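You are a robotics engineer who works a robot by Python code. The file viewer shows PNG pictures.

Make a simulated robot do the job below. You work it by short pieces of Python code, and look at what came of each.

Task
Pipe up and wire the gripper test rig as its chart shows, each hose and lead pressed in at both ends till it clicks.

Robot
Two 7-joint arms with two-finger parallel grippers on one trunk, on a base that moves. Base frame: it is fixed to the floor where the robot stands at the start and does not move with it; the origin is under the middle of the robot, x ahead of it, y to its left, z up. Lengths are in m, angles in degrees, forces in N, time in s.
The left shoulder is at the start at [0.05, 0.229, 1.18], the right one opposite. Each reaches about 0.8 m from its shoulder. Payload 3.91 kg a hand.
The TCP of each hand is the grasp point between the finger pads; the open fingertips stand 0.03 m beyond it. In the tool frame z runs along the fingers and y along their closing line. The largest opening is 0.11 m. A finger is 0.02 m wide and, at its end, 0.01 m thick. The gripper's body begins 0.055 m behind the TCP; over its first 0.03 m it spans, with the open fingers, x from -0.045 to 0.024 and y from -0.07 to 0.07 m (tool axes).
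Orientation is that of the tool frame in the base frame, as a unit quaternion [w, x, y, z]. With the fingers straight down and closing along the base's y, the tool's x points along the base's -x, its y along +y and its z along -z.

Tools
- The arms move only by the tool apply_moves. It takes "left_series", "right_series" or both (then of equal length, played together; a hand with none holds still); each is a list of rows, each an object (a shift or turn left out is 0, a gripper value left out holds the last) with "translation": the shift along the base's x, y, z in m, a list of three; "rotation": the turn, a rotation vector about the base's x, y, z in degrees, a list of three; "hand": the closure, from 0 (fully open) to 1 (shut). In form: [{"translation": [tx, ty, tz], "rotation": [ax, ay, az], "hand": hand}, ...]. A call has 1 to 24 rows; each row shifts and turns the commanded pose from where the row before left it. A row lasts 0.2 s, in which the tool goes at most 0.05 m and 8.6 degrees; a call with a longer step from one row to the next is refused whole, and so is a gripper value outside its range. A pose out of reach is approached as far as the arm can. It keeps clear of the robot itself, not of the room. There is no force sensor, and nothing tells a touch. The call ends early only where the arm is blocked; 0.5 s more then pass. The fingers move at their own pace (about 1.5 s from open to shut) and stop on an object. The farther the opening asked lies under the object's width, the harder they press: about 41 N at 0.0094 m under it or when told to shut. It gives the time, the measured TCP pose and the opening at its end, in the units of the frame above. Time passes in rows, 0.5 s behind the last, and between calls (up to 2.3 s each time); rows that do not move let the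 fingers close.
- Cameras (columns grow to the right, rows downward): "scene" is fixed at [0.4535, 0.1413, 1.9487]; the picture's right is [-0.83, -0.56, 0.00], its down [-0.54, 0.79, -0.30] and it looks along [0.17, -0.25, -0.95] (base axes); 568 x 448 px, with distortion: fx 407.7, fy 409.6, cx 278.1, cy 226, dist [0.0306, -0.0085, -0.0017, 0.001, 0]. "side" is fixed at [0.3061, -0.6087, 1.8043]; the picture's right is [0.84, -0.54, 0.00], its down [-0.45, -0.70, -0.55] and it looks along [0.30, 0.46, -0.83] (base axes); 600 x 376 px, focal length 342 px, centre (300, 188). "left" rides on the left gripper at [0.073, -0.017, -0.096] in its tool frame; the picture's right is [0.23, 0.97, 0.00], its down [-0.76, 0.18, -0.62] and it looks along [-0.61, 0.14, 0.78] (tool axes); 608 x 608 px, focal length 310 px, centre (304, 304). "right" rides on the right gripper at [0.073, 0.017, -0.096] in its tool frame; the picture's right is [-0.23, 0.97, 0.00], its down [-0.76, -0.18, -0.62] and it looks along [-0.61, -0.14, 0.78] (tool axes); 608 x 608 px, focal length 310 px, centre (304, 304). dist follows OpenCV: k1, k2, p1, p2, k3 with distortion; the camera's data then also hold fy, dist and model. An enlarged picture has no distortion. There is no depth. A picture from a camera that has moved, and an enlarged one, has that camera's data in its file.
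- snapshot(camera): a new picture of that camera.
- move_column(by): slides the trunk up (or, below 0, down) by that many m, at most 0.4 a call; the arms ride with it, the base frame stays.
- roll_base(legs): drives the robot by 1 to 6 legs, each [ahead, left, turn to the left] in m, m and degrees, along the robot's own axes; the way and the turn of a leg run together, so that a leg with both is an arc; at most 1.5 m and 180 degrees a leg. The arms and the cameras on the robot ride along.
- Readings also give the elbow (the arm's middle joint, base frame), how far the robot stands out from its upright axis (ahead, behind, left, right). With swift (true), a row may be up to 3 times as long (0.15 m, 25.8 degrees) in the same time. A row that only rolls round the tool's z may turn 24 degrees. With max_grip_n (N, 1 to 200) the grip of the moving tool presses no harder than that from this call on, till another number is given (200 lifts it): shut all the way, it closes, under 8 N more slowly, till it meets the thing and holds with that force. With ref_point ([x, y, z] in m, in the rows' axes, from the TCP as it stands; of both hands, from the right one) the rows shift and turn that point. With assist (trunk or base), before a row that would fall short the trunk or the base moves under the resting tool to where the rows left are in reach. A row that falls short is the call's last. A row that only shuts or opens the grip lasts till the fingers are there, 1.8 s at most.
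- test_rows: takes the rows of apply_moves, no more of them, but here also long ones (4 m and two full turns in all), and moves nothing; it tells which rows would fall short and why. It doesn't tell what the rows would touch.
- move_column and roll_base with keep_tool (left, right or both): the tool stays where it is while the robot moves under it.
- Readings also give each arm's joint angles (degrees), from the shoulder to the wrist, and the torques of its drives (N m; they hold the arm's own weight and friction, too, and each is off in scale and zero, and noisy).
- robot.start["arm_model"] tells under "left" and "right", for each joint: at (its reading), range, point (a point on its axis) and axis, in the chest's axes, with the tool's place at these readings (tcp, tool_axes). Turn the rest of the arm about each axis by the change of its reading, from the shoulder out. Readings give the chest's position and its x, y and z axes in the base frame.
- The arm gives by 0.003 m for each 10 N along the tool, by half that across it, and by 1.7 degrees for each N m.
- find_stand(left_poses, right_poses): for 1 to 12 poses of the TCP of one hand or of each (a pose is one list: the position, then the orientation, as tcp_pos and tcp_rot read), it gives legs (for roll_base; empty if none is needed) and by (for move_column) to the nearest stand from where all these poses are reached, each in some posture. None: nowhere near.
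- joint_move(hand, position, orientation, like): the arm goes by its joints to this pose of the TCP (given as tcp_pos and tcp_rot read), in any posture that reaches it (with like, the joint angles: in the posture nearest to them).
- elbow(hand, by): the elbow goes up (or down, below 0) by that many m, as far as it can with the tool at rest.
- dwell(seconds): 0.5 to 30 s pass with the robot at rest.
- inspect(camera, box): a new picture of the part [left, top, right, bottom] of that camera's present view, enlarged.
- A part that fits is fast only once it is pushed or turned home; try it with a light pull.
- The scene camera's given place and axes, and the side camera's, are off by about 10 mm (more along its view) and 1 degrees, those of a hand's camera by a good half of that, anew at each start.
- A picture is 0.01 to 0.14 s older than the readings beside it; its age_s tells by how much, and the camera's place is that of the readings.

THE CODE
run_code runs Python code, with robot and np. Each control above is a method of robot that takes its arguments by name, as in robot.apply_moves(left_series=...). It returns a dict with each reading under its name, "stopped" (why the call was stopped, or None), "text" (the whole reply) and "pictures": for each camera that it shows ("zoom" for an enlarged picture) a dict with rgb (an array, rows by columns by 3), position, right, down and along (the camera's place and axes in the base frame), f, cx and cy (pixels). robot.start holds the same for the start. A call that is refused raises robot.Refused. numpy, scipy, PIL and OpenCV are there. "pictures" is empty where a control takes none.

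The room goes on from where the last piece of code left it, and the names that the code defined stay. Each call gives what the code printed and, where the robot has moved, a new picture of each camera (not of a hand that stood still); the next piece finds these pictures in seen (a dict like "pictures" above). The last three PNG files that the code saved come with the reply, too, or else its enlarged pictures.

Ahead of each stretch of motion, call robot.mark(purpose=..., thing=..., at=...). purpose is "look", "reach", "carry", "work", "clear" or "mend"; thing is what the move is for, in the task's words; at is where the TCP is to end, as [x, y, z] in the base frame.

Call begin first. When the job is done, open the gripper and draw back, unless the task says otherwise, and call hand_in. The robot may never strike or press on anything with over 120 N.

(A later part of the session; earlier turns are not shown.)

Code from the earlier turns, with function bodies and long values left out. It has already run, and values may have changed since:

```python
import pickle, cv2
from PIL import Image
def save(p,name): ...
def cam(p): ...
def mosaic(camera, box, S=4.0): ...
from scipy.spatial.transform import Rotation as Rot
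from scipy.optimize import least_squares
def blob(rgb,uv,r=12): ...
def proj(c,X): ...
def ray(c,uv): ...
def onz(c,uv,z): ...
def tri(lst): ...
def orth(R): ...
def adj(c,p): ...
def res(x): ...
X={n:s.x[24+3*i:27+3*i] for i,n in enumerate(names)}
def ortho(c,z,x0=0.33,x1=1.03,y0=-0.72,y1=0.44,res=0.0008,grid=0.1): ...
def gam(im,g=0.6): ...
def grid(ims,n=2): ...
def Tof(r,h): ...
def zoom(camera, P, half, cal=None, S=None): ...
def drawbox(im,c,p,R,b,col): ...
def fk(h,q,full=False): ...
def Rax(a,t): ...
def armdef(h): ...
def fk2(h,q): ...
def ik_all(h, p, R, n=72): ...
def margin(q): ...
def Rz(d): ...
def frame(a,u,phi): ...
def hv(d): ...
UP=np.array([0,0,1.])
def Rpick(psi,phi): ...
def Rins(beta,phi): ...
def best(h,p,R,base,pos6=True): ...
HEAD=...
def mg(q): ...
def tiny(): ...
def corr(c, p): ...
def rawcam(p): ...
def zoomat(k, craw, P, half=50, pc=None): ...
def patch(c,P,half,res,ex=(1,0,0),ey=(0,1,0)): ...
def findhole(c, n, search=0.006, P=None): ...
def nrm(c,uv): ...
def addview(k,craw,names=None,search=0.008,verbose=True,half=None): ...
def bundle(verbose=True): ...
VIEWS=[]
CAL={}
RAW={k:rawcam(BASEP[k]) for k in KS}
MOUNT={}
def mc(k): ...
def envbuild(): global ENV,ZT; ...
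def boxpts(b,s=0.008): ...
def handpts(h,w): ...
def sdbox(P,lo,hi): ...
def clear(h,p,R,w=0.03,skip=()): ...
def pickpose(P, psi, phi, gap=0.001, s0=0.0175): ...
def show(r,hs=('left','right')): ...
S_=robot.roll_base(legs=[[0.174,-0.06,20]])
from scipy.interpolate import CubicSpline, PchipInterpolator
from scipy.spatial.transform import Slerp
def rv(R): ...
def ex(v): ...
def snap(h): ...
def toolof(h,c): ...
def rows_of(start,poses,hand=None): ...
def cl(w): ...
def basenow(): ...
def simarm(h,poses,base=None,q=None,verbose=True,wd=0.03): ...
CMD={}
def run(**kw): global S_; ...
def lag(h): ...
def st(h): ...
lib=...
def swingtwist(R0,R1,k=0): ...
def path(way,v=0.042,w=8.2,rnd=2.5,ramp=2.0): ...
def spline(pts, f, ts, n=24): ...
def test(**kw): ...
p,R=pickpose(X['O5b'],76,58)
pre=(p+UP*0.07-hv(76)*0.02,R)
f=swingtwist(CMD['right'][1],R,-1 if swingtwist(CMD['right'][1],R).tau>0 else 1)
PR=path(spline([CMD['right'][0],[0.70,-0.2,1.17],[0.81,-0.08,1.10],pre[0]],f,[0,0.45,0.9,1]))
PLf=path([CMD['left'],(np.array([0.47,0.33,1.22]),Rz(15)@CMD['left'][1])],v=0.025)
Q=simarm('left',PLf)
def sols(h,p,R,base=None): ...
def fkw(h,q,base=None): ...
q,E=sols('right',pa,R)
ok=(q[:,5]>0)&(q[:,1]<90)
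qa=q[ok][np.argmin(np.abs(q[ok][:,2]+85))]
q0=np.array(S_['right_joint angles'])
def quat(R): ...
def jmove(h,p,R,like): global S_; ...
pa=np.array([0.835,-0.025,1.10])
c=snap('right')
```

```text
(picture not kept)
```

```python
lib=r'''
from scipy.ndimage import map_coordinates
DIM=dict(r=0.007,s1=0.005,s2=0.024,s3=0.029,r3=0.003,pin=0.012)
PINR=dict(O=0.0025,K=0.0025,B=0.0033,G=0.0039)
def colmap(rgb,col):
    a=cv2.GaussianBlur(rgb.astype(np.float32),(0,0),0.8); r,g,b=a[...,0],a[...,1],a[...,2]
    if col=='O': return np.clip(((r-np.maximum(g,b))/(r+g+b+25)-0.09)/0.16,0,1)
    if col=='B': return np.clip(((b-np.maximum(r,g*0.9))/(r+g+b+25)-0.04)/0.14,0,1)
    if col=='G': return np.clip(((g-np.maximum(r,b))/(r+g+b+25)-0.0)/0.10,0,1)
    if col=='K': return np.clip((95-a.max(2))/50,0,1)
def basis(a,P,C):
    v=C-P; e1=v-(v@a)*a; d=np.linalg.norm(e1); e1/=d; return e1,np.cross(a,e1),d,v@a
def outline(c,P,a,D=None):
    # points of the coloured part's outline (3D), with a tag each; P collar face centre, a towards the pin
    D=D or DIM; r=D['r']; e1,e2,d,hgt=basis(a,P,c['C']); t0=np.arccos(min(1,r/d)); pt=lambda s,rr,t: P-a*s+rr*(np.cos(t)*e1+np.sin(t)*e2)
    L=[[pt(D['s1'],r,t) for t in np.linspace(-t0*0.85,t0*0.85,15)]]
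    for sg in(1,-1): L.append([pt(s,r,sg*t0) for s in np.linspace(D['s1']+0.001,D['s2']-0.001,9)])
    sap=D['s2']+r*(D['s3']-D['s2'])/(r-D['r3']); kk=(r/(sap-D['s2']))*(sap+hgt)/d
    t1=np.arccos(np.clip(kk,-1,1))
    for sg in(1,-1):
        L.append([pt(D['s2'],r,sg*t) for t in np.linspace(t0,t1,9)] if abs(t1-t0)>0.5 else None)
        L.append([pt(D['s2']+u*(D['s3']-D['s2']),r+u*(D['r3']-r),sg*t1) for u in np.linspace(0.15,0.7,4)] if abs(kk)<0.95 else None)
    return L
def edges(c,P,a,cm,rng,D=None,occ=None):
    L=outline(c,P,a,D); cen=proj(c,P-a*0.016); out=[]; sc=c['f']/np.linalg.norm(P-c['C']); H,W=cm.shape
    for li,l in enumerate(L):
        if l is None: continue
        uv=proj(c,np.array(l)); tg=np.gradient(uv,axis=0); n=np.c_[tg[:,1],-tg[:,0]]; n/=np.linalg.norm(n,axis=1)[:,None]+1e-9
        if li==0:
            fw=proj(c,np.array(l)+a*0.001)-uv; n*=np.sign((n*fw).sum(1))[:,None]
        else: n*=np.sign(((uv-cen)*n).sum(1))[:,None]
        ts=np.arange(-rng*sc-3,rng*sc+3.01,0.5)
        for j,(p,nn) in enumerate(zip(uv,n)):
            if not(5<p[0]<W-5 and 5<p[1]<H-5): continue
            if occ is not None and occ(l[j],li): continue
            pr=map_coordinates(cm,[p[1]-0.5+ts*nn[1],p[0]-0.5+ts*nn[0]],order=1,mode='nearest'); k=max(2,int(0.0003*sc*2))
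            cs=np.r_[0,np.cumsum(pr)]; g=(2*cs[k:-k]-cs[:-2*k]-cs[2*k:])/k
            if len(g)<3: continue
            i=np.argmax(g*(1-0.25*np.abs(np.linspace(-1,1,len(g)))))
            if g[i]<0.3 or i==0 or i==len(g)-1: continue
            dd=0.5*(g[i-1]-g[i+1])/(g[i-1]-2*g[i]+g[i+1]-1e-9); t=ts[0]+(i+k-0.5+np.clip(dd,-1,1))*0.5
            out.append((li,j,p+t*nn,nn,sc))
    return out
def fitplug(cs,col,posef,x0,prior=None,rngs=(0.004,0.002,0.001,0.0007),dimf=None,occ=None):
    cms=[colmap(c['rgb'],col) for c in cs]; x=np.array(x0,float)
    for rng in rngs:
        P,a=posef(x); E=[edges(c,P,a,cm,rng,dimf(x) if dimf else None,occ) for c,cm in zip(cs,cms)]
        def res(y):
            P,a=posef(y); r=[]
            for c,e in zip(cs,E):
                L=outline(c,P,a,dimf(y) if dimf else None); UV=[None if l is None else proj(c,np.array(l)) for l in L]
                r+=[0 if UV[li] is None else (UV[li][j]-p)@n/max(0.5,0.00006*sc) for li,j,p,n,sc in e]
            if prior is not None: r+=list((y-np.array(x0))/np.array(prior))
            return np.array(r)
        s=least_squares(res,x,loss='soft_l1',x_scale=0.001,max_nfev=15,diff_step=None); x=s.x
    return x,[len(e) for e in E],float(np.median(np.abs(s.fun))),E
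def drawplug(im,c,P,a,col='O',colr=(0,255,255),E=None):
    for l in outline(c,P,a):
        if l is not None:
            for p in proj(c,np.array(l))-0.5: cv2.circle(im,(int(round(p[0])),int(round(p[1]))),1,colr,-1)
    e1,e2,_,_=basis(a,P,c['C']); th=np.linspace(0,2*np.pi,24,endpoint=False)
    for s,r in((0,DIM['r']),(-DIM['pin']+0.001,PINR[col])):
        for p in proj(c,P-a*s+r*(np.cos(th)[:,None]*e1+np.sin(th)[:,None]*e2))-0.5: cv2.circle(im,(int(round(p[0])),int(round(p[1]))),1,(255,255,0),-1)
    return im
def crop(c,P,half,size=300):
    uv=proj(c,P); hp=half*c['f']/((P-c['C'])@c['R'][2]); s=size/2/hp
    d=dict(c); d.update(f=c['f']*s,cx=(c['cx']-uv[0])*s+size/2,cy=(c['cy']-uv[1])*s+size/2)
    A=np.array([[s,0,d['cx']-s*c['cx']+0.5*s-0.5],[0,s,d['cy']-s*c['cy']+0.5*s-0.5]]); d['rgb']=cv2.warpAffine(c['rgb'],A,(size,size),flags=cv2.INTER_CUBIC); return d
def dirv(psi,el): return np.array([np.cos(psi)*np.cos(el),np.sin(psi)*np.cos(el),np.sin(el)])
free5=lambda x:(x[:3],dirv(x[3]*10,x[4]*10))
def viewcam(z,v): return corr(z,CAL[v['k']]+v.get('e',0))
'''
open('lib6.py','w').write(lib); exec(lib)
ims=[]
for n in ('O5b','O2b','O2a'):
    cs=[viewcam(zoomat('right',c,X[n],50),VIEWS[-1]),mc('scene'),mc('side')]
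    a=hv(HEAD[n]); x0=np.r_[X[n]+a*0.016,np.radians(HEAD[n])/10,0,0.007,0.019,0.005,0.003]
    dimf=lambda x:dict(DIM,r=x[5],s2=0.005+x[6],s3=0.005+x[6]+x[7],r3=x[8])
    x,ne,md,E=fitplug(cs,'O',free5,x0,prior=[0.01]*3+[0.02,0.01,0.002,0.003,0.002,0.0005],dimf=dimf); print(n,x[:3],np.degrees(x[3:5]*10),x[5:]*1e3,ne,md)
    P,a=free5(x); cc=crop(cs[0],P-a*0.01,0.032,400); ims.append(drawplug(cc['rgb'],cc,P,a))
Image.fromarray(grid(ims,3)).save('a.png')
```

```text
O5b [0.8942 0.0417 0.9048] [83.2169 -0.0382] [ 6.7839 18.7117  5.4631  3.0432] [38, 38, 41] 0.40059431311689286
O2b [0.7064 0.1008 0.9048] [ 0.4261 -0.2668] [ 6.9166 19.3173  4.1735  2.9444] [28, 41, 41] 0.4555905693471484
O2a [0.7061 0.1407 0.9047] [ 0.7449 -0.1408] [ 7.0049 19.0134  4.7317  2.977 ] [38, 41, 41] 0.41628831303329294
at 8 s; pictures: a.png
```

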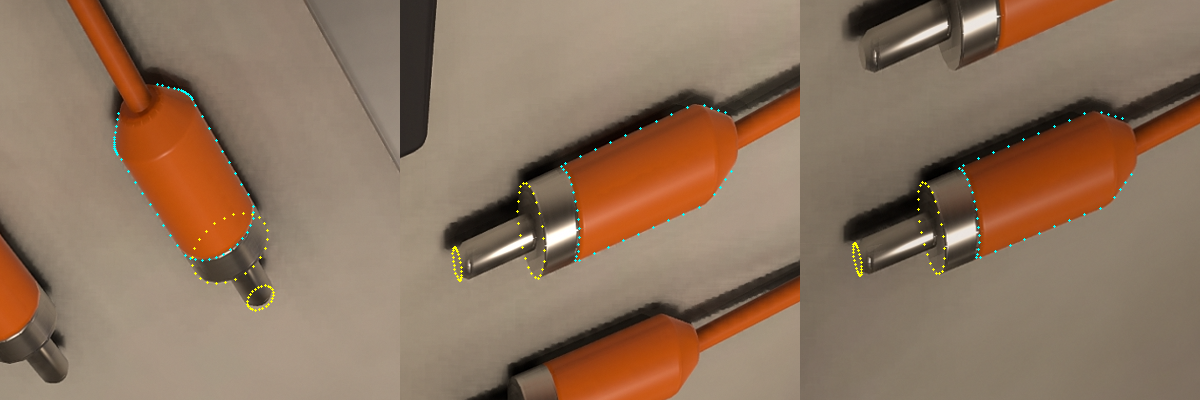

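```python
DIM.update(r=0.00695,s3=0.0288,pin=0.0105)
for h,s in (('left',-1),('right',1)):
    az=np.radians(13.08); tl=np.radians(38.5); al=np.array([-np.sin(tl)*np.cos(az),-s*np.sin(tl)*np.sin(az),np.cos(tl)]); rt=np.array([-s*np.sin(az),np.cos(az),0])
    MOUNT[h]=dict(C=np.array([0.0731,0.0169*s,-0.0957]),R=np.array([rt,np.cross(al,rt),al]))
SIGP,SIGR=0.0008,0.12
bundle(); envbuild()
def truetool(h,c):
    # c: true camera
    m=corr(MOUNT[h],CAL[h]); R=c['R'].T@m['R']; return c['C']-R@m['C'],R
def toolcam(h,z):
    m=corr(MOUNT[h],CAL[h]); d=dict(z); d.update(C=m['C'],R=m['R']); return d
rr=robot.snapshot(camera='right'); print([k for k in rr.keys()])
tp,tR=truetool('right',viewcam(c,VIEWS[-1])); print('true-cmd',(tp-CMD['right'][0])*1e3,np.degrees(rv(tR@CMD['right'][1].T)))
cs=[viewcam(zoomat('right',c,X['O5b'],50),VIEWS[-1]),mc('scene'),mc('side')]
x,ne,md,E=fitplug(cs,'O',free5,np.r_[X['O5b']+hv(83)*0.016,np.radians(83)/10,0]); PP,PA=free5(x); print(PP,PA)
p,R=pickpose(PP-PA*0.016,79,57); print(clear('right',p,R))
off=tp-CMD['right'][0]
pre=(p+UP*0.035-off,R)
PR=path([CMD['right'],(pre[0]+[-0.005,-0.005,0.04],R),pre],v=0.025); Q=simarm('right',PR+[(p,R)])
PLf=path([CMD['left'],(np.array([0.47,0.33,1.22]),Rz(15)@CMD['left'][1])],v=0.03)
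if test(right=PR+[(p,R)],left=PLf):
    robot.mark(purpose='reach',thing='orange hose behind the valve block, near plug',at=p.tolist())
    run(right=(PR,cl(0.028)),left=(PLf,None)); st('right'); st('left')
tiny()
```

```text
cost 40.7 415 port shift mm [-0.06  0.16  0.21] sd [0.69 0.57 0.79]
left [ 2.5  -1.02 10.53] [ 0.28  0.18 -0.24] sd [0.33 0.31 0.32]
right [ 3.32 -4.87 -6.13] [ 0.29 -0.13  0.1 ] sd [0.31 0.29 0.39]
 view 4 [-0.    0.05 -0.48] [ 0.046 -0.029  0.032]
 view 5 [ 0.43  1.12 -0.09] [ 0.035  0.038 -0.081]
 view 6 [-0.18 -1.35 -0.15] [-0.108  0.02  -0.011]
['stopped', 'text', 'taken', 'pictures']
true-cmd [ 1.0204 -0.1299 -0.4738] [ 0.005  -0.102  -0.0551]
[0.8943 0.0419 0.9042] [ 0.1416  0.9889 -0.0459]
{'fing': ('table', 1), 'body': ('valves', 19), 'cam': ('valves', 9), 'wrist': ('chart', 37)}
right 10 rows; min margin [ 65.  49.  45.  38. 102.  51.  24.] end [ 84.  26. -98.  40. -58.  57. 125.] {'fing': ('table', 1, 9), 'body': ('valves', 19, 9), 'cam': ('valves', 9, 9), 'wrist': ('chart', 37, 9)}
test: every row is in reach
t 10.4 right [0.8884, 0.0175, 0.9655] lag [-0.9  0.6  0.5] [-0.15 -0.06 -0.19] w 0.0274 q [87.3, 27.2, -97.5, 43.7, -60.1, 59.2, 129.0] elb [0.6167, -0.2451, 1.1663] cz 1.1792
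t 10.4 left [0.4692, 0.3317, 1.2203] lag [-0.8  1.7  0.3] [-0.07 -0.14 -0.24] w 0.11 q [129.2, 51.4, -96.7, 102.4, -60.3, 107.6, -110.8] elb [0.2244, 0.4752, 1.307] cz 1.1792
at 10 s; pictures: scene, right, left, side, t.png
```

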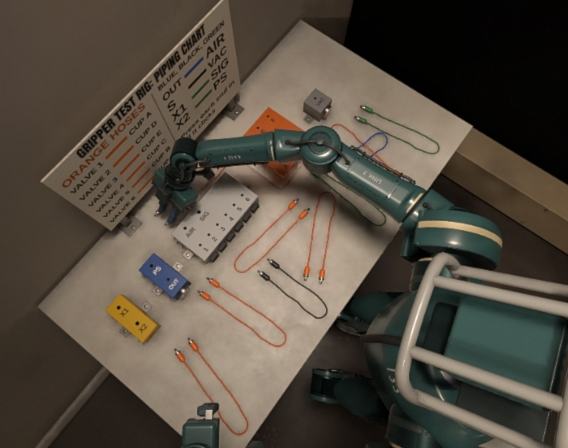

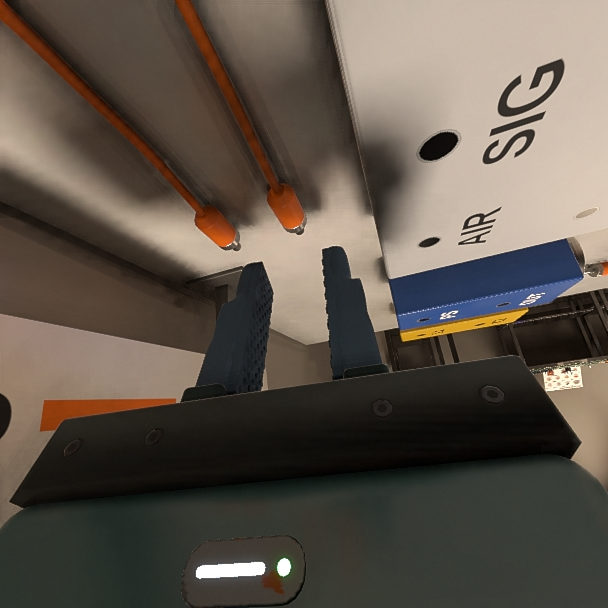

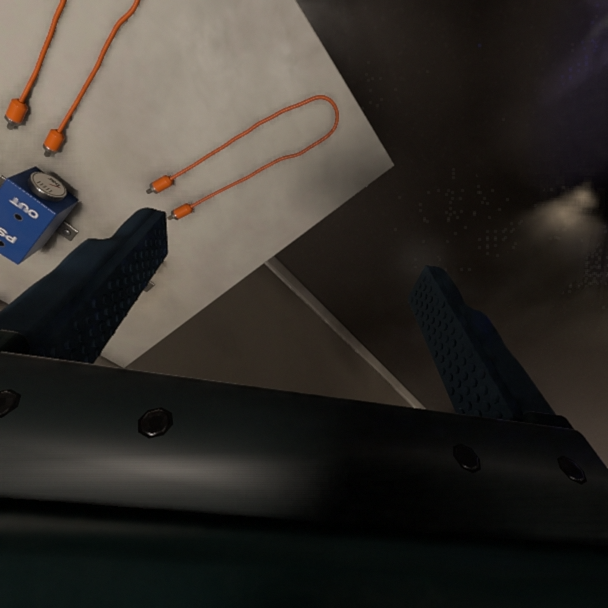

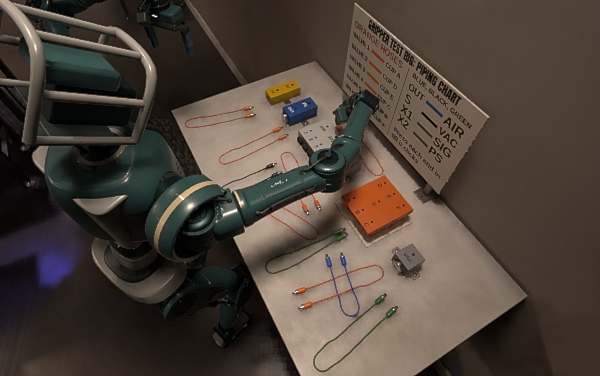

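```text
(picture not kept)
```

```python
flat4=lambda x:(x[:3],dirv(x[3]*10,0))
c=snap('right'); v=addview('right',c); 
c2=snap('left'); addview('left',c2); bundle()
z=zoomat('right',c,PP-PA*0.01,50)
for nm,cc in (('raw',corr(z,CAL['right'])),('fit',viewcam(z,v))):
    x,ne,md,E=fitplug([cc],'O',flat4,np.r_[PP,np.radians(83)/10],prior=[0.01,0.01,0.01,0.02]); print(nm,x[:3],np.degrees(x[3]*10),ne,md,(truetool('right',cc)[0]-CMD['right'][0])*1e3)
P,a=flat4(x)
x2,ne,md,E=fitplug([cc,mc('scene'),mc('side')],'O',flat4,x); print(x2[:3],np.degrees(x2[3]*10),ne,md)
k=crop(cc,P-a*0.01,0.025,400); Image.fromarray(drawplug(k['rgb'],k,P,a)).save('a.png')
```

```text
right 1(-2.2,2.1) AIR(-1.9,2.0) SIG(-1.9,1.5) PS(-1.7,3.8) OUT(-2.2,3.7) X1(-1.4,5.3) X2(-2.0,4.8)
left OUT(-0.5,1.1)
cost 44.2 443 port shift mm [-0.56  0.24  0.26] sd [0.57 0.48 0.61]
left [ 2.56 -0.95 10.48] [ 0.25  0.2  -0.24] sd [0.31 0.29 0.32]
right [ 3.19 -4.76 -6.16] [ 0.25 -0.18  0.1 ] sd [0.29 0.26 0.39]
 view 6 [ 0.44 -1.42 -0.06] [-0.082  0.033 -0.036]
 view 7 [-1.42 -0.04 -0.12] [-0.058 -0.042 -0.001]
 view 8 [-0.18 -0.15 -0.21] [-0.03   0.057 -0.013]
raw [0.8923 0.0429 0.9053] 82.94062462769472 [35] 0.9586977083554061 [-1.1802  0.3199  0.1268]
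fit [0.8934 0.0421 0.905 ] 82.93270718175305 [37] 0.9764668472956476 [-0.0401 -0.329  -0.1553]
[0.8934 0.0422 0.905 ] 83.02193054512885 [37, 37, 59] 0.5385629402120616
at 10 s; pictures: a.png
```

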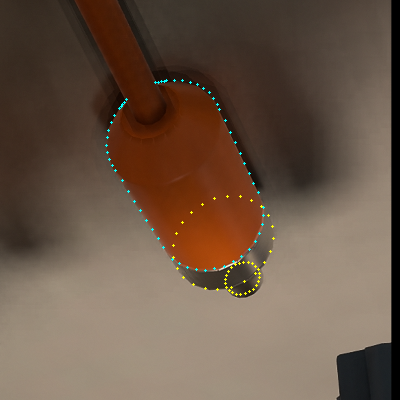

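```python
PP,PA=flat4(x2); off=truetool('right',cc)[0]-CMD['right'][0]
p,R=pickpose(PP-PA*0.016,79,57,gap=0.001); p=p-off
robot.mark(purpose='reach',thing='orange hose, near plug',at=p.tolist())
run(right=(path([CMD['right'],(p,R)],v=0.015),cl(0.028))); st('right')
S_=robot.apply_moves(right_series=[dict(hand=1.0)]); st('right')
robot.mark(purpose='carry',thing='orange hose, first end to cup D',at=(X['D']+[0,0,0.03]).tolist())
run(right=(path([CMD['right'],(p+[0,0,0.04],R),(p+[-0.035,-0.01,0.16],R)],v=0.03),1.0)); st('right')
z=robot.inspect(camera='right',box=[245,215,346,316])['pictures']['zoom']; k=toolcam('right',cam(z)); k['rgb']=z['rgb']
Image.fromarray(gam(z['rgb'],0.7)).save('a.png')
```

```text
t 11.7 right [0.8909, 0.0174, 0.9304] lag [1.2 0.  0.6] [ 0.09 -0.18 -0.14] w 0.0274 q [83.6, 25.7, -97.0, 40.7, -59.7, 57.0, 126.0] elb [0.6168, -0.2367, 1.1434] cz 1.1792
t 12.5 right [0.8907, 0.0172, 0.9304] lag [ 1.  -0.2  0.6] [0.09 0.02 0.35] w 0.0124 q [83.4, 25.6, -96.7, 40.2, -59.5, 57.5, 125.1] elb [0.6159, -0.2349, 1.1454] cz 1.1792
t 14.5 right [0.8546, 0.0084, 1.0897] lag [-0.1  1.  -0.1] [-0.08 -0.12  0.3 ] w 0.0124 q [101.3, 35.4, -98.6, 60.6, -61.3, 65.9, 141.6] elb [0.605, -0.2917, 1.2326] cz 1.1836
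at 15 s; pictures: scene, right, side, a.png
```

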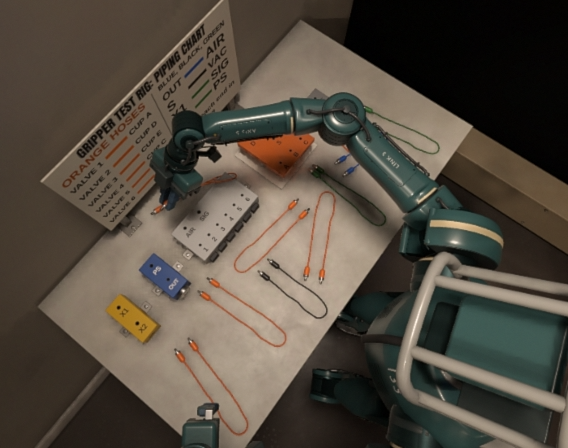

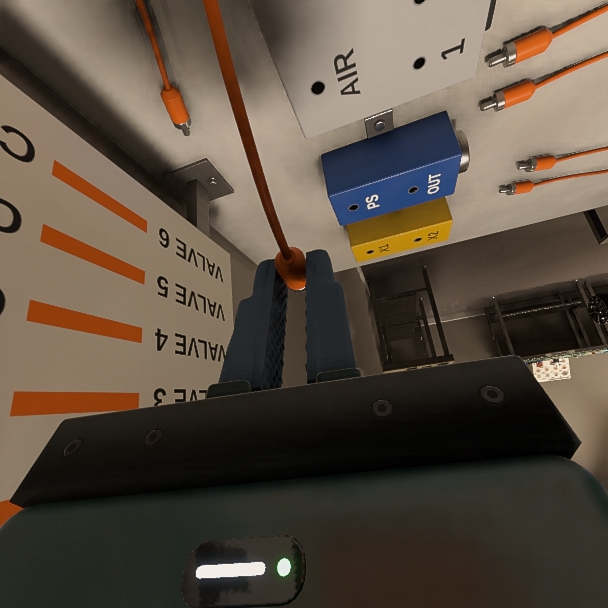

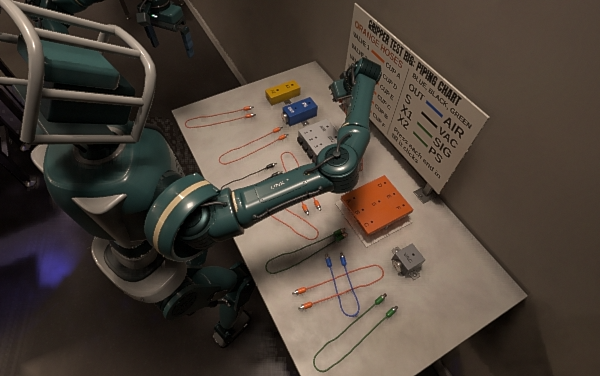

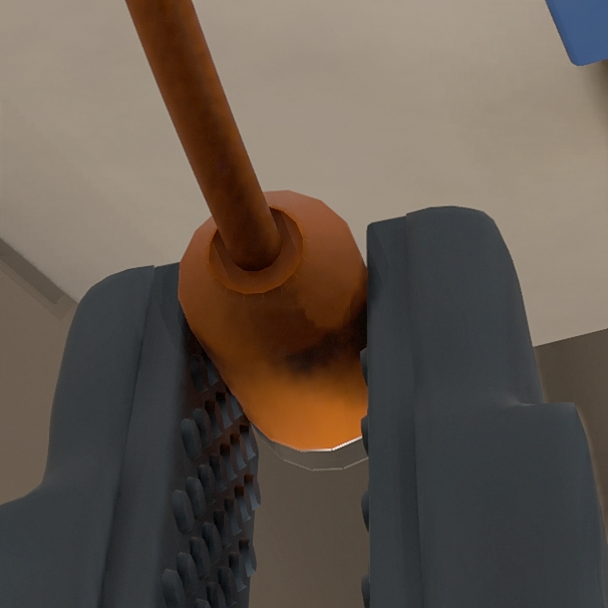

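```python
lib=r'''
def inhand_pose(x):
    # x: collar centre (tool), phi/10, yaw/10
    f,y=x[3]*10,x[4]*10; return x[:3],np.array([-np.sin(f)*np.cos(y),np.sin(y),np.cos(f)*np.cos(y)])
def inhand0(phi,gap=0.001,s0=0.0175):
    f=np.radians(phi); a=np.array([-np.sin(f),0,np.cos(f)]); u=np.array([-np.cos(f),0,-np.sin(f)])
    return np.r_[np.array([0.01,0,0.03])+a*s0+u*(0.007-gap),f/10,0]
def fingocc(C,w):
    def occ(p,li):
        t=np.linspace(0.0,0.25,40)[:,None]; Q=p+(C-p)*t
        return bool(((np.abs(Q[:,1])>w/2-0.0009)&(np.abs(Q[:,0])<0.0108)&(Q[:,2]<0.0308)).any())
    return occ
def inhand(h,col,x0,draw=True,prior=(0.002,0.0005,0.002,0.005,0.001)):
    m=corr(MOUNT[h],CAL[h]); m.update(f=309.9,cx=304,cy=304); u,v=proj(m,x0[:3]*0.5+np.array([0.005,0,0.013]))
    z=robot.inspect(camera=h,box=[int(u-50),int(v-50),int(u+51),int(v+51)])['pictures']['zoom']; m.update(f=z['f'],cx=z['cx'],cy=z['cy'],rgb=z['rgb'])
    x,ne,md,E=fitplug([m],col,inhand_pose,x0,prior=list(prior),rngs=(0.002,0.001,0.0006),occ=fingocc(m['C'],S_[h+'_gripper_width']+0.001))
    P,a=inhand_pose(x); P0,a0=inhand_pose(x0); u0=np.array([-a0[2],0,a0[0]]); dt=(P+a*0.011)-(P0+a0*0.011)
    print('inhand phi %.1f yaw %.1f  tip shift mm along %.2f up %.2f y %.2f'%(np.degrees(x[3]*10),np.degrees(x[4]*10),dt@a0*1e3,dt@u0*1e3,dt[1]*1e3),ne,round(md,2))
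    k=crop(m,P-a*0.014,0.019,380); im=gam(k['rgb'],0.7).copy(); drawplug(im,k,P,a,col)
    for li,j,p,n,sc in E[0]:
        q=(p-[m['cx'],m['cy']])*k['f']/m['f']+[k['cx'],k['cy']]-0.5; im[int(round(q[1]))%380,int(round(q[0]))%380]=(255,0,255)
    return x,im
def fixz(k,P,half): return corr(zoomat(k,RAW[k],P,half),CAL[k])
'''
open('lib7.py','w').write(lib); exec(lib)
DIM.update(pin=0.0115,r3=0.0033)
xh,im=inhand('right','O',inhand0(57))
a=fixz('scene',[0.88,-0.08,1.0],90); b=fixz('side',[0.88,-0.08,1.0],90)
Image.fromarray(grid([im,gam(a['rgb'],0.8)[:380],gam(b['rgb'],0.8)],3)).save('a.png')
```

```text
inhand phi 57.0 yaw -1.1  tip shift mm along 2.03 up -0.88 y -1.14 [19] 0.57
at 15 s; pictures: a.png
```

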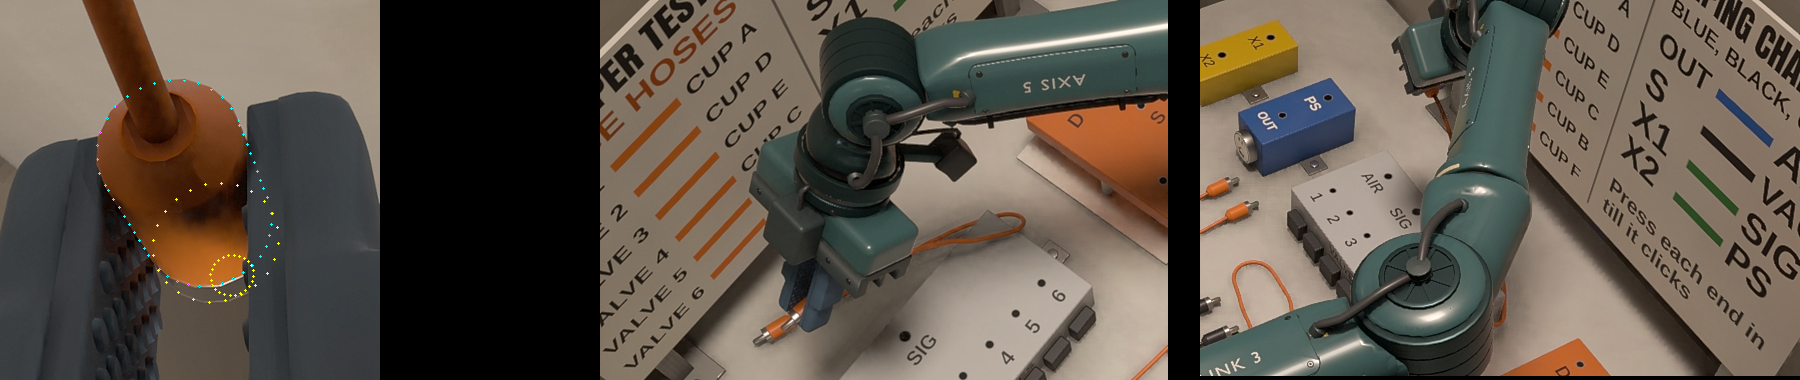

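```python
c=snap('right'); v=addview('right',c); bundle(0); tp,tR=truetool('right',viewcam(c,v)); print((tp-CMD['right'][0])*1e3,np.degrees(rv(tR@CMD['right'][1].T)))
ims=[]
xa=inhand0(57)
for xx in (xa,xh):
    P,a=inhand_pose(xx); Pw=tp+tR@P; aw=tR@a
    z=fixz('scene',Pw,47); k=crop(z,Pw,0.025,380); ims.append(drawplug(gam(k['rgb'],0.8).copy(),k,Pw,aw))
m=corr(MOUNT['right'],CAL['right']); z=robot.inspect(camera='right',box=[245,215,346,316])['pictures']['zoom']; m.update(f=z['f'],cx=z['cx'],cy=z['cy'],rgb=z['rgb'])
P,a=inhand_pose(xa); k=crop(m,P-a*0.014,0.019,380); im=drawplug(gam(k['rgb'],0.7).copy(),k,P,a)
for s in (1,-1): drawbox(im,k,np.zeros(3),np.eye(3),((-0.01,0.01),(0.0062*s,0.0162*s),(-0.02,0.03)),(0,255,0))
Image.fromarray(grid(ims+[im],3)).save('a.png')
```

```text
right 1(0.2,2.4) AIR(0.7,2.3) PS(0.9,3.7) OUT(0.4,3.7) X1(1.1,5.2) X2(0.4,5.3)
[-0.3852  0.0807 -0.2071] [ 0.0616 -0.0556  0.216 ]
at 15 s; pictures: a.png
```

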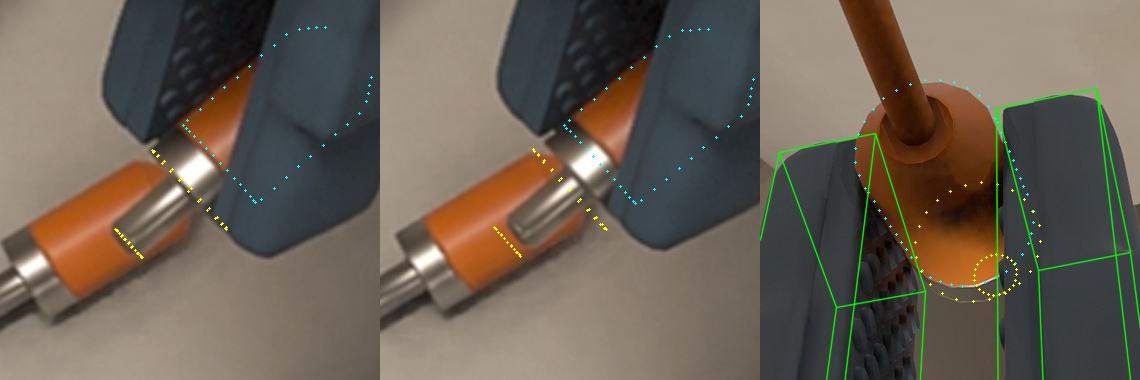

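```python
xh,im=inhand('right','O',inhand0(57),prior=(0.0003,0.0005,0.0003,0.002,0.0005))
R0=CMD['right'][1]; R1=Rins(215,57); d=rv(R1@R0.T); print(np.degrees(d),np.degrees(np.linalg.norm(d)),swingtwist(R0,R1).tau)
f=lambda t: ex(d*t)@R0
for t in (0,.25,.5,.75,1): print(t,'z',f(t)[:,2],'pin',f(t)@inhand_pose(xh)[1],'camx',f(t)[:,0])
P1=path(spline([CMD['right'][0],[0.82,0.0,1.22],[0.77,0.01,1.34]],f,[0,0.15,0.35]))
P2=path(spline([P1[-1][0],[0.70,0.03,1.42],[0.68,-0.05,1.25],[0.80,-0.27,1.03]],f,[0.35,0.5,0.75,1]))
Q=simarm('right',P1+P2); print(np.round(Q[::3]))
```

```text
inhand phi 55.8 yaw -0.7  tip shift mm along 0.44 up -0.59 y -0.68 [19] 1.05
[-59.6199 -91.8066 101.4958] 149.27953948298185 -147.4367719183918
0 z [ 0.1039  0.5346 -0.8387] pin [ 0.2036  0.9788 -0.0208] camx [-0.16   -0.8233 -0.5446]
0.25 z [ 0.2519  0.3834 -0.8886] pin [-0.1768  0.9451 -0.2747] camx [ 0.3988 -0.8777 -0.2656]
0.5 z [ 0.4505  0.312  -0.8365] pin [-0.3707  0.7001 -0.6103] camx [ 0.7617 -0.6231  0.1778]
0.75 z [ 0.6185  0.3497 -0.7037] pin [-0.2988  0.344  -0.8902] camx [ 0.7799 -0.1637  0.6041]
1 z [ 0.687   0.481  -0.5446] pin [ 0.0095  0.0226 -0.9997] camx [0.4461 0.3124 0.8387]
jump at 23 28 [ 124.   85. -113.  129. -112.   53.   54.] [  39.   89.  -33.  126. -113.   48.   42.]
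right 28 rows; min margin [26. 45. 34. 14. 51. 23. 31.] end [ 23.  96. -37. 108. -90.  19.   2.] {'fing': ('plate', 47, 27), 'body': ('chart', 60, 0), 'cam': ('chart', 126, 0), 'wrist': ('chart', 74, 0)}
[[ 103.   36. -100.   61.  -61.   66.  141.]
 [ 115.   35.  -98.   64.  -65.   77.  134.]
 [ 128.   30.  -98.   64.  -67.   86.  119.]
 [ 133.   27. -100.   62.  -66.   88.  113.]
 [ 142.   23. -100.   63.  -65.   92.  102.]
 [ 141.   38.  -98.   94.  -77.   83.   96.]
 [ 133.   58. -100.  122.  -94.   74.   87.]
 [ 121.   79. -104.  130. -110.   61.   63.]
 [  35.   94.  -37.  121. -110.   36.   34.]
 [  23.   96.  -37.  108.  -90.   19.    2.]]
at 15 s; pictures: 178_zoom.png
```

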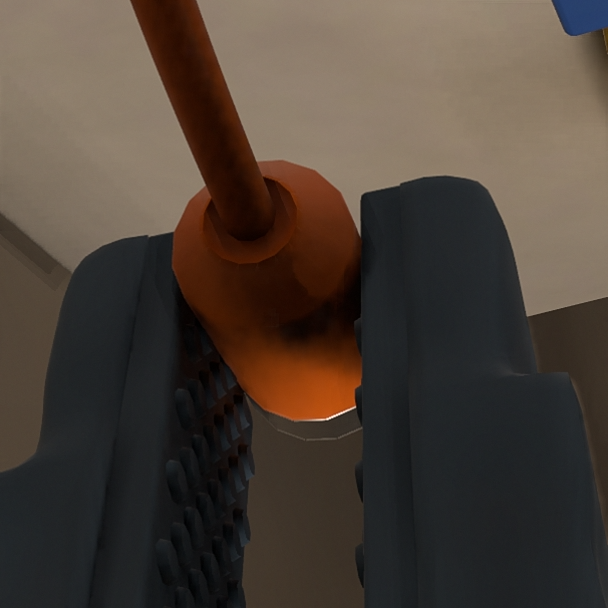

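```python
run(right=(P1,1.0)); st('right')
a=fixz('scene',[0.83,-0.05,1.1],110); b=fixz('side',[0.83,-0.05,1.1],120)
Image.fromarray(grid([gam(a['rgb'],0.8),gam(b['rgb'],0.8)],2)).save('a.png')
```

```text
t 16.9 right [0.7699, 0.0111, 1.3398] lag [-0.1  1.1 -0.2] [ 0.07 -0.14  0.13] w 0.0125 q [129.8, 27.9, -95.5, 62.3, -69.7, 89.6, 113.5] elb [0.5581, -0.2709, 1.3592] cz 1.1818
at 17 s; pictures: scene, right, side, a.png
```

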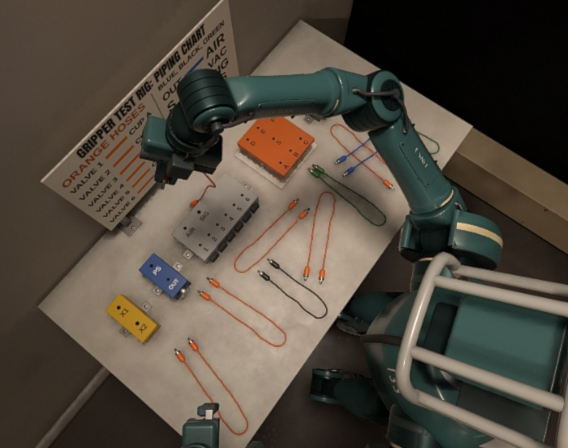

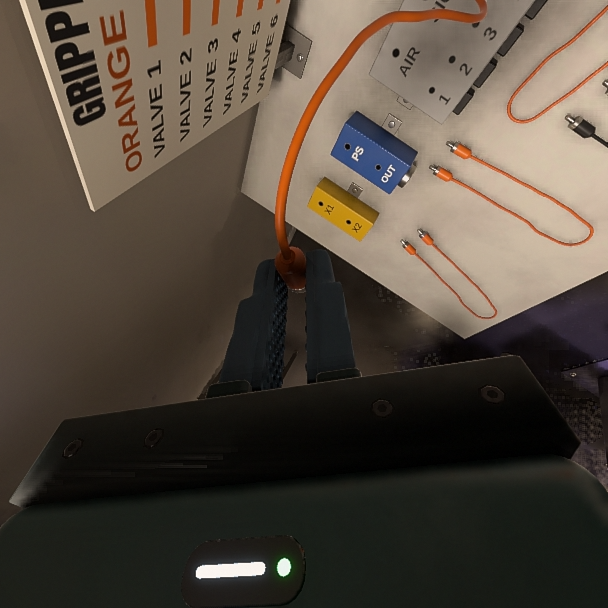

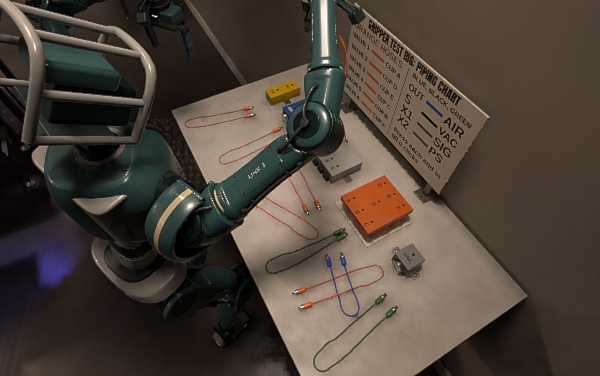

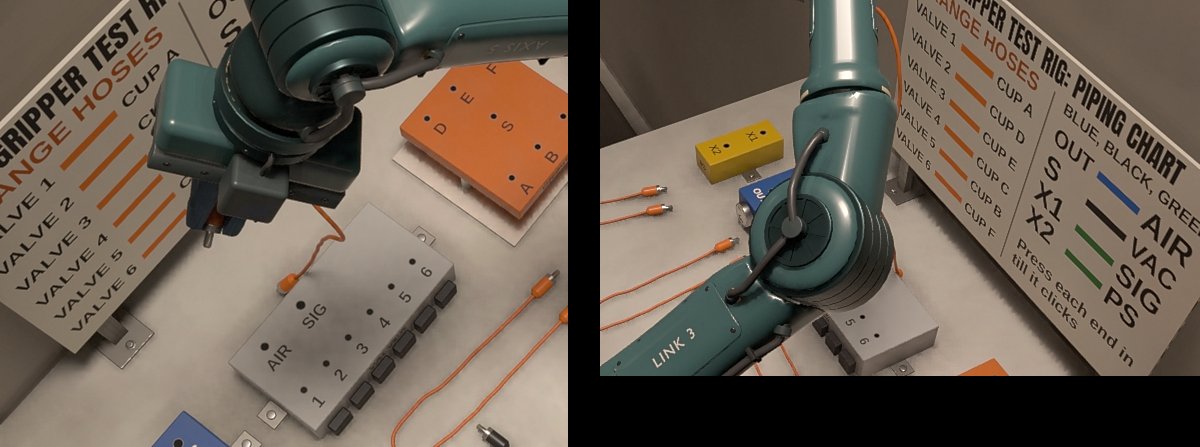

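```python
print(tri([(a,(288,284)),(b,(300,272))]))
a2=fixz('scene',[0.85,-0.03,0.97],47); b2=fixz('side',[0.85,-0.03,0.97],50)
Image.fromarray(grid([gam(a2['rgb'],0.8),gam(b2['rgb'],0.8)],2)).save('a.png')
print(ENV['valves'])
```

```text
[ 0.8649 -0.0381  0.9189]
(array([ 0.7329, -0.1101,  0.8978]), array([0.8463, 0.1096, 0.9433]))
at 17 s; pictures: a.png
```

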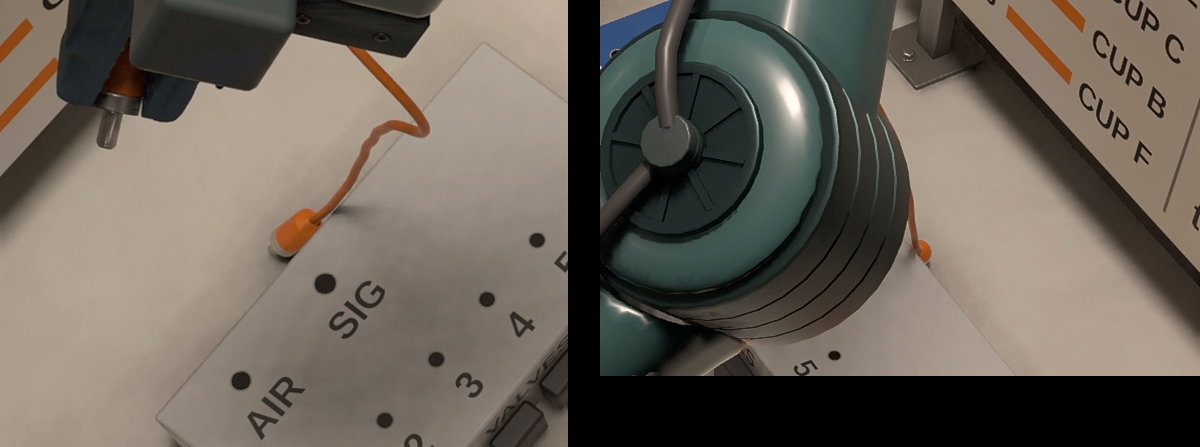

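```python
p0=CMD['right'][0]
P1=path(spline([p0,p0+[0.0,0.0,0.06],[0.725,0.025,1.42]],f,[0.35,0.38,0.42]),v=0.025)
Q=simarm('right',P1)
robot.mark(purpose='carry',thing='orange hose, first end to cup F',at=(X['F']+[0,0,0.03]).tolist())
run(right=(P1,1.0)); st('right')
a=fixz('scene',[0.81,-0.05,0.98],60); b=fixz('side',[0.81,-0.05,0.98],70)
Image.fromarray(grid([gam(a['rgb'],0.8),gam(b['rgb'],0.8)],2)).save('a.png')
```

```text
right 7 rows; min margin [29. 42. 45. 45. 95. 20. 59.] end [ 141.   20. -102.   54.  -62.   94.  104.] {'fing': ('chart', 171, 0), 'body': ('chart', 213, 0), 'cam': ('chart', 216, 0), 'wrist': ('chart', 252, 0)}
t 19.2 right [0.7243, 0.0266, 1.4196] lag [-0.7  1.6 -0.4] [0.26 0.12 0.14] w 0.0125 q [137.3, 20.2, -92.7, 53.6, -69.6, 97.3, 105.4] elb [0.5254, -0.2408, 1.4005] cz 1.1818
at 19 s; pictures: scene, right, side, a.png
```

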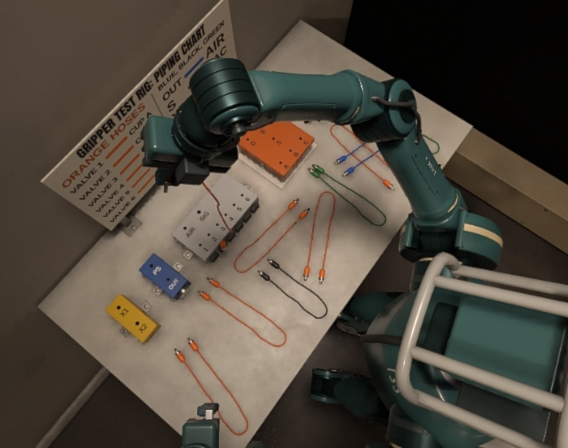

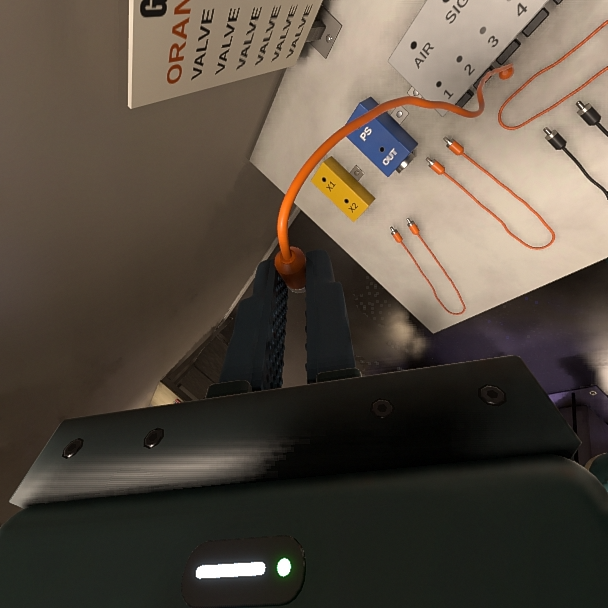

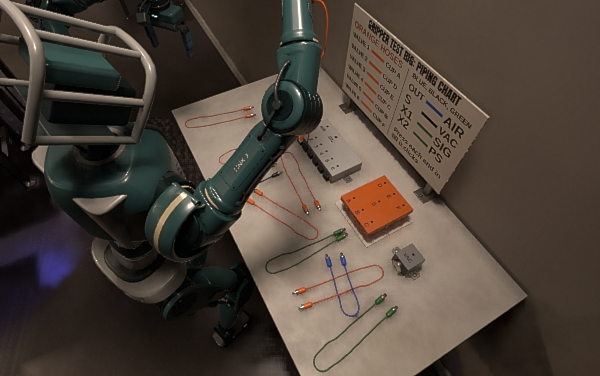

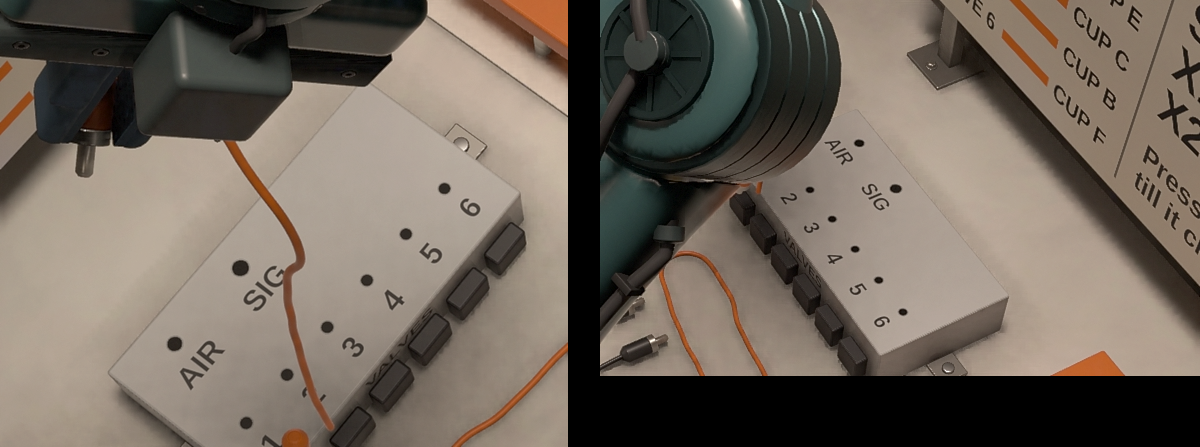

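```python
def cblob(c,col,P,half):
    k=crop(c,P,half,300); m=(colmap(k['rgb'],col)>0.5).astype(np.uint8); d=cv2.distanceTransform(m,cv2.DIST_L2,5); w=np.clip(d-0.75*d.max(),0,None)
    yy,xx=np.mgrid[0:300,0:300]; return k,np.array([(w*xx).sum(),(w*yy).sum()])/w.sum()+0.5
for i in range(4):
    r=robot.snapshot(camera='scene'); s1=rawcam(r['pictures']['scene']); s1['rgb']=r['pictures']['scene']['rgb']
    r2=robot.snapshot(camera='right'); print(r['taken'],r2['taken'])
    if i in(0,3): Image.fromarray(np.hstack([cv2.resize(s1['rgb'][170:290,160:280],(360,360)),cv2.resize(r2['pictures']['right']['rgb'][0:200,380:580],(360,360))])).save('a%d.png'%i)
```

```text
at 23 s; pictures: a0.png, a3.png
```

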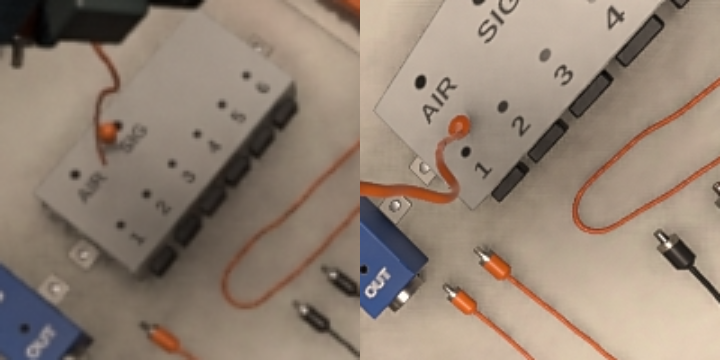

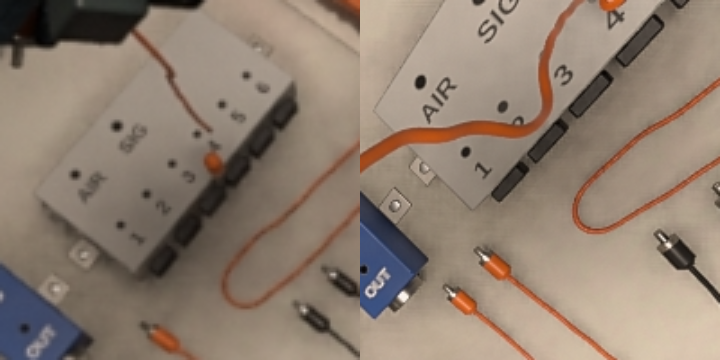

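```python
S_=robot.dwell(seconds=12)
for i in range(6):
    r=robot.snapshot(camera='scene'); s1=corr(rawcam(r['pictures']['scene']),CAL['scene']); s1['rgb']=r['pictures']['scene']['rgb']
    k,uv=cblob(s1,'O',np.array([0.775,-0.01,0.99]),0.06); print(onz(k,uv,0.99))
r2=robot.snapshot(camera='right'); s2=corr(rawcam(r2['pictures']['right']),CAL['right']); s2['rgb']=r2['pictures']['right']['rgb']
Image.fromarray(np.hstack([k['rgb'],crop(s2,np.array([0.775,-0.01,0.99]),0.08)['rgb']])).save('a.png')
```

```text
[0.7547 0.015  0.99  ]
[0.7547 0.015  0.99  ]
[0.7548 0.015  0.99  ]
[0.7547 0.015  0.99  ]
[0.7548 0.0149 0.99  ]
[0.7547 0.015  0.99  ]
at 37 s; pictures: scene, side, a.png
```

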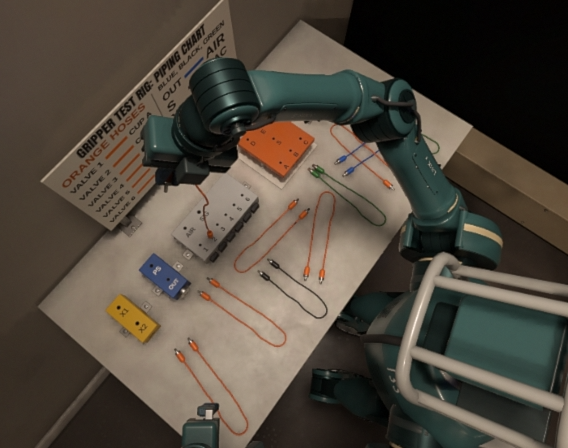

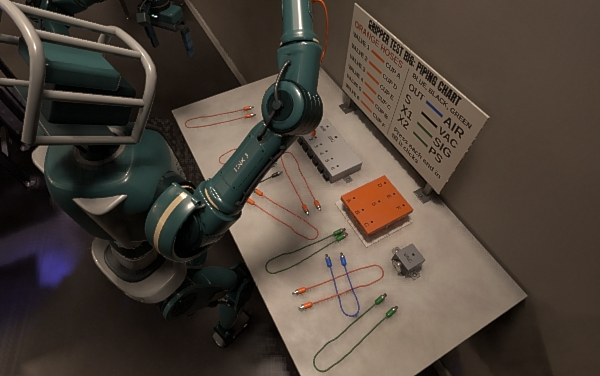

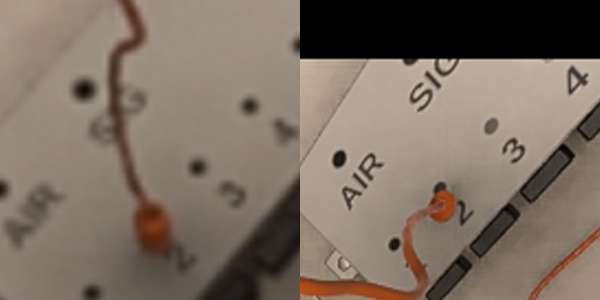

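```python
k2=crop(s2,np.array([0.775,-0.01,0.99]),0.08); HP=tri([(k,uv),(k2,(144,207))]); print(HP)
lib=r'''
def inspose(n,xh,beta,dz):
    # tool pose that holds the plug upright with its collar face dz above port n
    P,a=inhand_pose(xh); u=np.array([-a[2],0,a[0]]); u=u-(u@a)*a; u/=np.linalg.norm(u); u=-u if u[2]>0 else u
    A=np.c_[a,u,np.cross(a,u)]; B=np.c_[-UP,hv(beta),np.cross(-UP,hv(beta))]; R=B@A.T
    return X[n]+UP*dz-R@P,R
def wayspline(way,n=30):
    from scipy.spatial.transform import RotationSpline
    ps=np.array([w[0] for w in way]); Rs=Rot.from_matrix([w[1] for w in way])
    d=np.maximum(np.linalg.norm(np.diff(ps,axis=0),axis=1)/0.042,np.degrees((Rs[1:]*Rs[:-1].inv()).magnitude())/8.2); u=np.r_[0,np.cumsum(d)]
    P=PchipInterpolator(u,ps); S=Slerp(u,Rs); return [(P(t),S(t).as_matrix()) for t in np.clip(np.linspace(0,u[-1],n+1),0,u[-1])]
'''
open('lib8.py','w').write(lib); exec(lib)
xh=inhand0(56.5); xh[1]=-0.0004
pf,Rf=inspose('F',xh,195,0.05); print(np.degrees(rv(Rf@Rins(195,56.5).T)))
Rn=CMD['right'][1]; Rt=ex(np.radians([0,30,0]))@Rf; d=rv(Rt@Rn.T); g=lambda t:ex(d*t)@Rn; print(np.degrees(np.linalg.norm(d)))
for t in (0,.3,.6,1): print(-g(t)@inhand_pose(xh)[1],g(t)[:,2])
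WA=[CMD['right'],(np.array([0.765,-0.045,1.405]),g(0.05)),(np.array([0.77,-0.075,1.355]),g(0.1))]
WB=[WA[-1],(np.array([0.785,-0.125,1.30]),g(0.3)),(np.array([0.835,-0.19,1.20]),g(0.65)),(np.array([0.85,-0.28,1.11]),g(1.0)),(pf,Rf)]
PA_=path(wayspline(WA),v=0.012,ramp=4); PB=path(wayspline(WB),v=0.03); Q=simarm('right',PA_+PB); print(np.round(Q[::4]),len(PA_),len(PB))
test(right=PA_[-1:]+PB); tiny()
```

```text
[0.7604 0.0122 0.9702]
[-0.  0.  0.]
60.02374391431652
[ 0.3525 -0.7907  0.5005] [ 0.3863  0.3235 -0.8638]
[ 0.4805 -0.5934  0.6458] [ 0.3861  0.2897 -0.8758]
[ 0.539  -0.3513  0.7656] [ 0.3956  0.2557 -0.8821]
[0.5   0.    0.866] [ 0.4216  0.2158 -0.8807]
right 33 rows; min margin [29. 43. 39. 36. 46. 19. 67.] end [ 101.   99. -108.  108. -118.   31.   29.] {'fing': ('plate', 51, 32), 'body': ('plate', 72, 32), 'cam': ('chart', 48, 26), 'wrist': ('plate', 97, 32)}
[[ 139.   20.  -96.   54.  -67.   96.  105.]
 [ 141.   23. -103.   53.  -62.   94.   99.]
 [ 141.   29. -104.   56.  -64.   94.   93.]
 [ 140.   36. -107.   67.  -64.   90.   93.]
 [ 139.   40. -106.   71.  -66.   88.   92.]
 [ 133.   53. -107.   81.  -74.   84.   70.]
 [ 120.   63. -103.   83.  -83.   78.   44.]
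 [ 109.   78. -100.   90.  -92.   65.   21.]
 [ 101.   99. -108.  108. -118.   31.   29.]] 16 17
test: every row is in reach
at 37 s; pictures: scene, side, t.png
```

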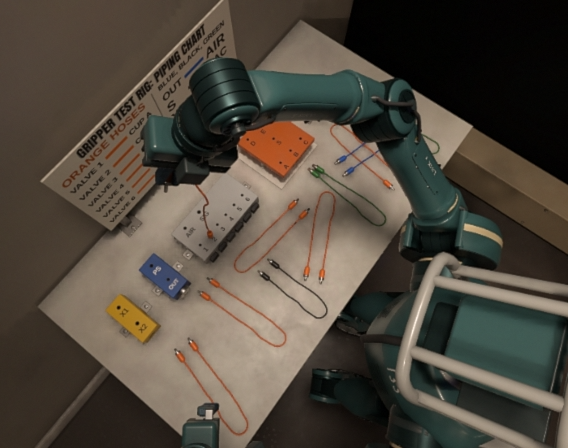

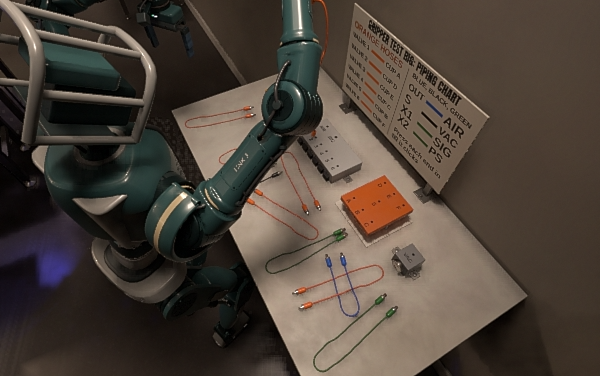

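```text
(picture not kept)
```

```python
WA=[CMD['right'],(np.array([0.735,0.012,1.434]),g(0.0)),(np.array([0.762,-0.04,1.425]),g(0.03)),(np.array([0.772,-0.085,1.36]),g(0.1))]
PA_=path(wayspline(WA),v=0.011,ramp=4); print(len(PA_))
run(right=(PA_,1.0)); st('right')
a=fixz('scene',[0.81,-0.08,0.96],60); b=fixz('side',[0.81,-0.08,0.96],70)
Image.fromarray(grid([gam(a['rgb'],0.8),gam(b['rgb'],0.8)],2)).save('a.png')
```

```text
19
t 41.2 right [0.7717, -0.0835, 1.3605] lag [-0.3  1.5  0.5] [0.15 0.18 0.12] w 0.0125 q [134.5, 39.4, -96.0, 67.6, -71.7, 94.2, 92.6] elb [0.543, -0.3344, 1.3548] cz 1.1794
at 41 s; pictures: scene, right, side, a.png
```

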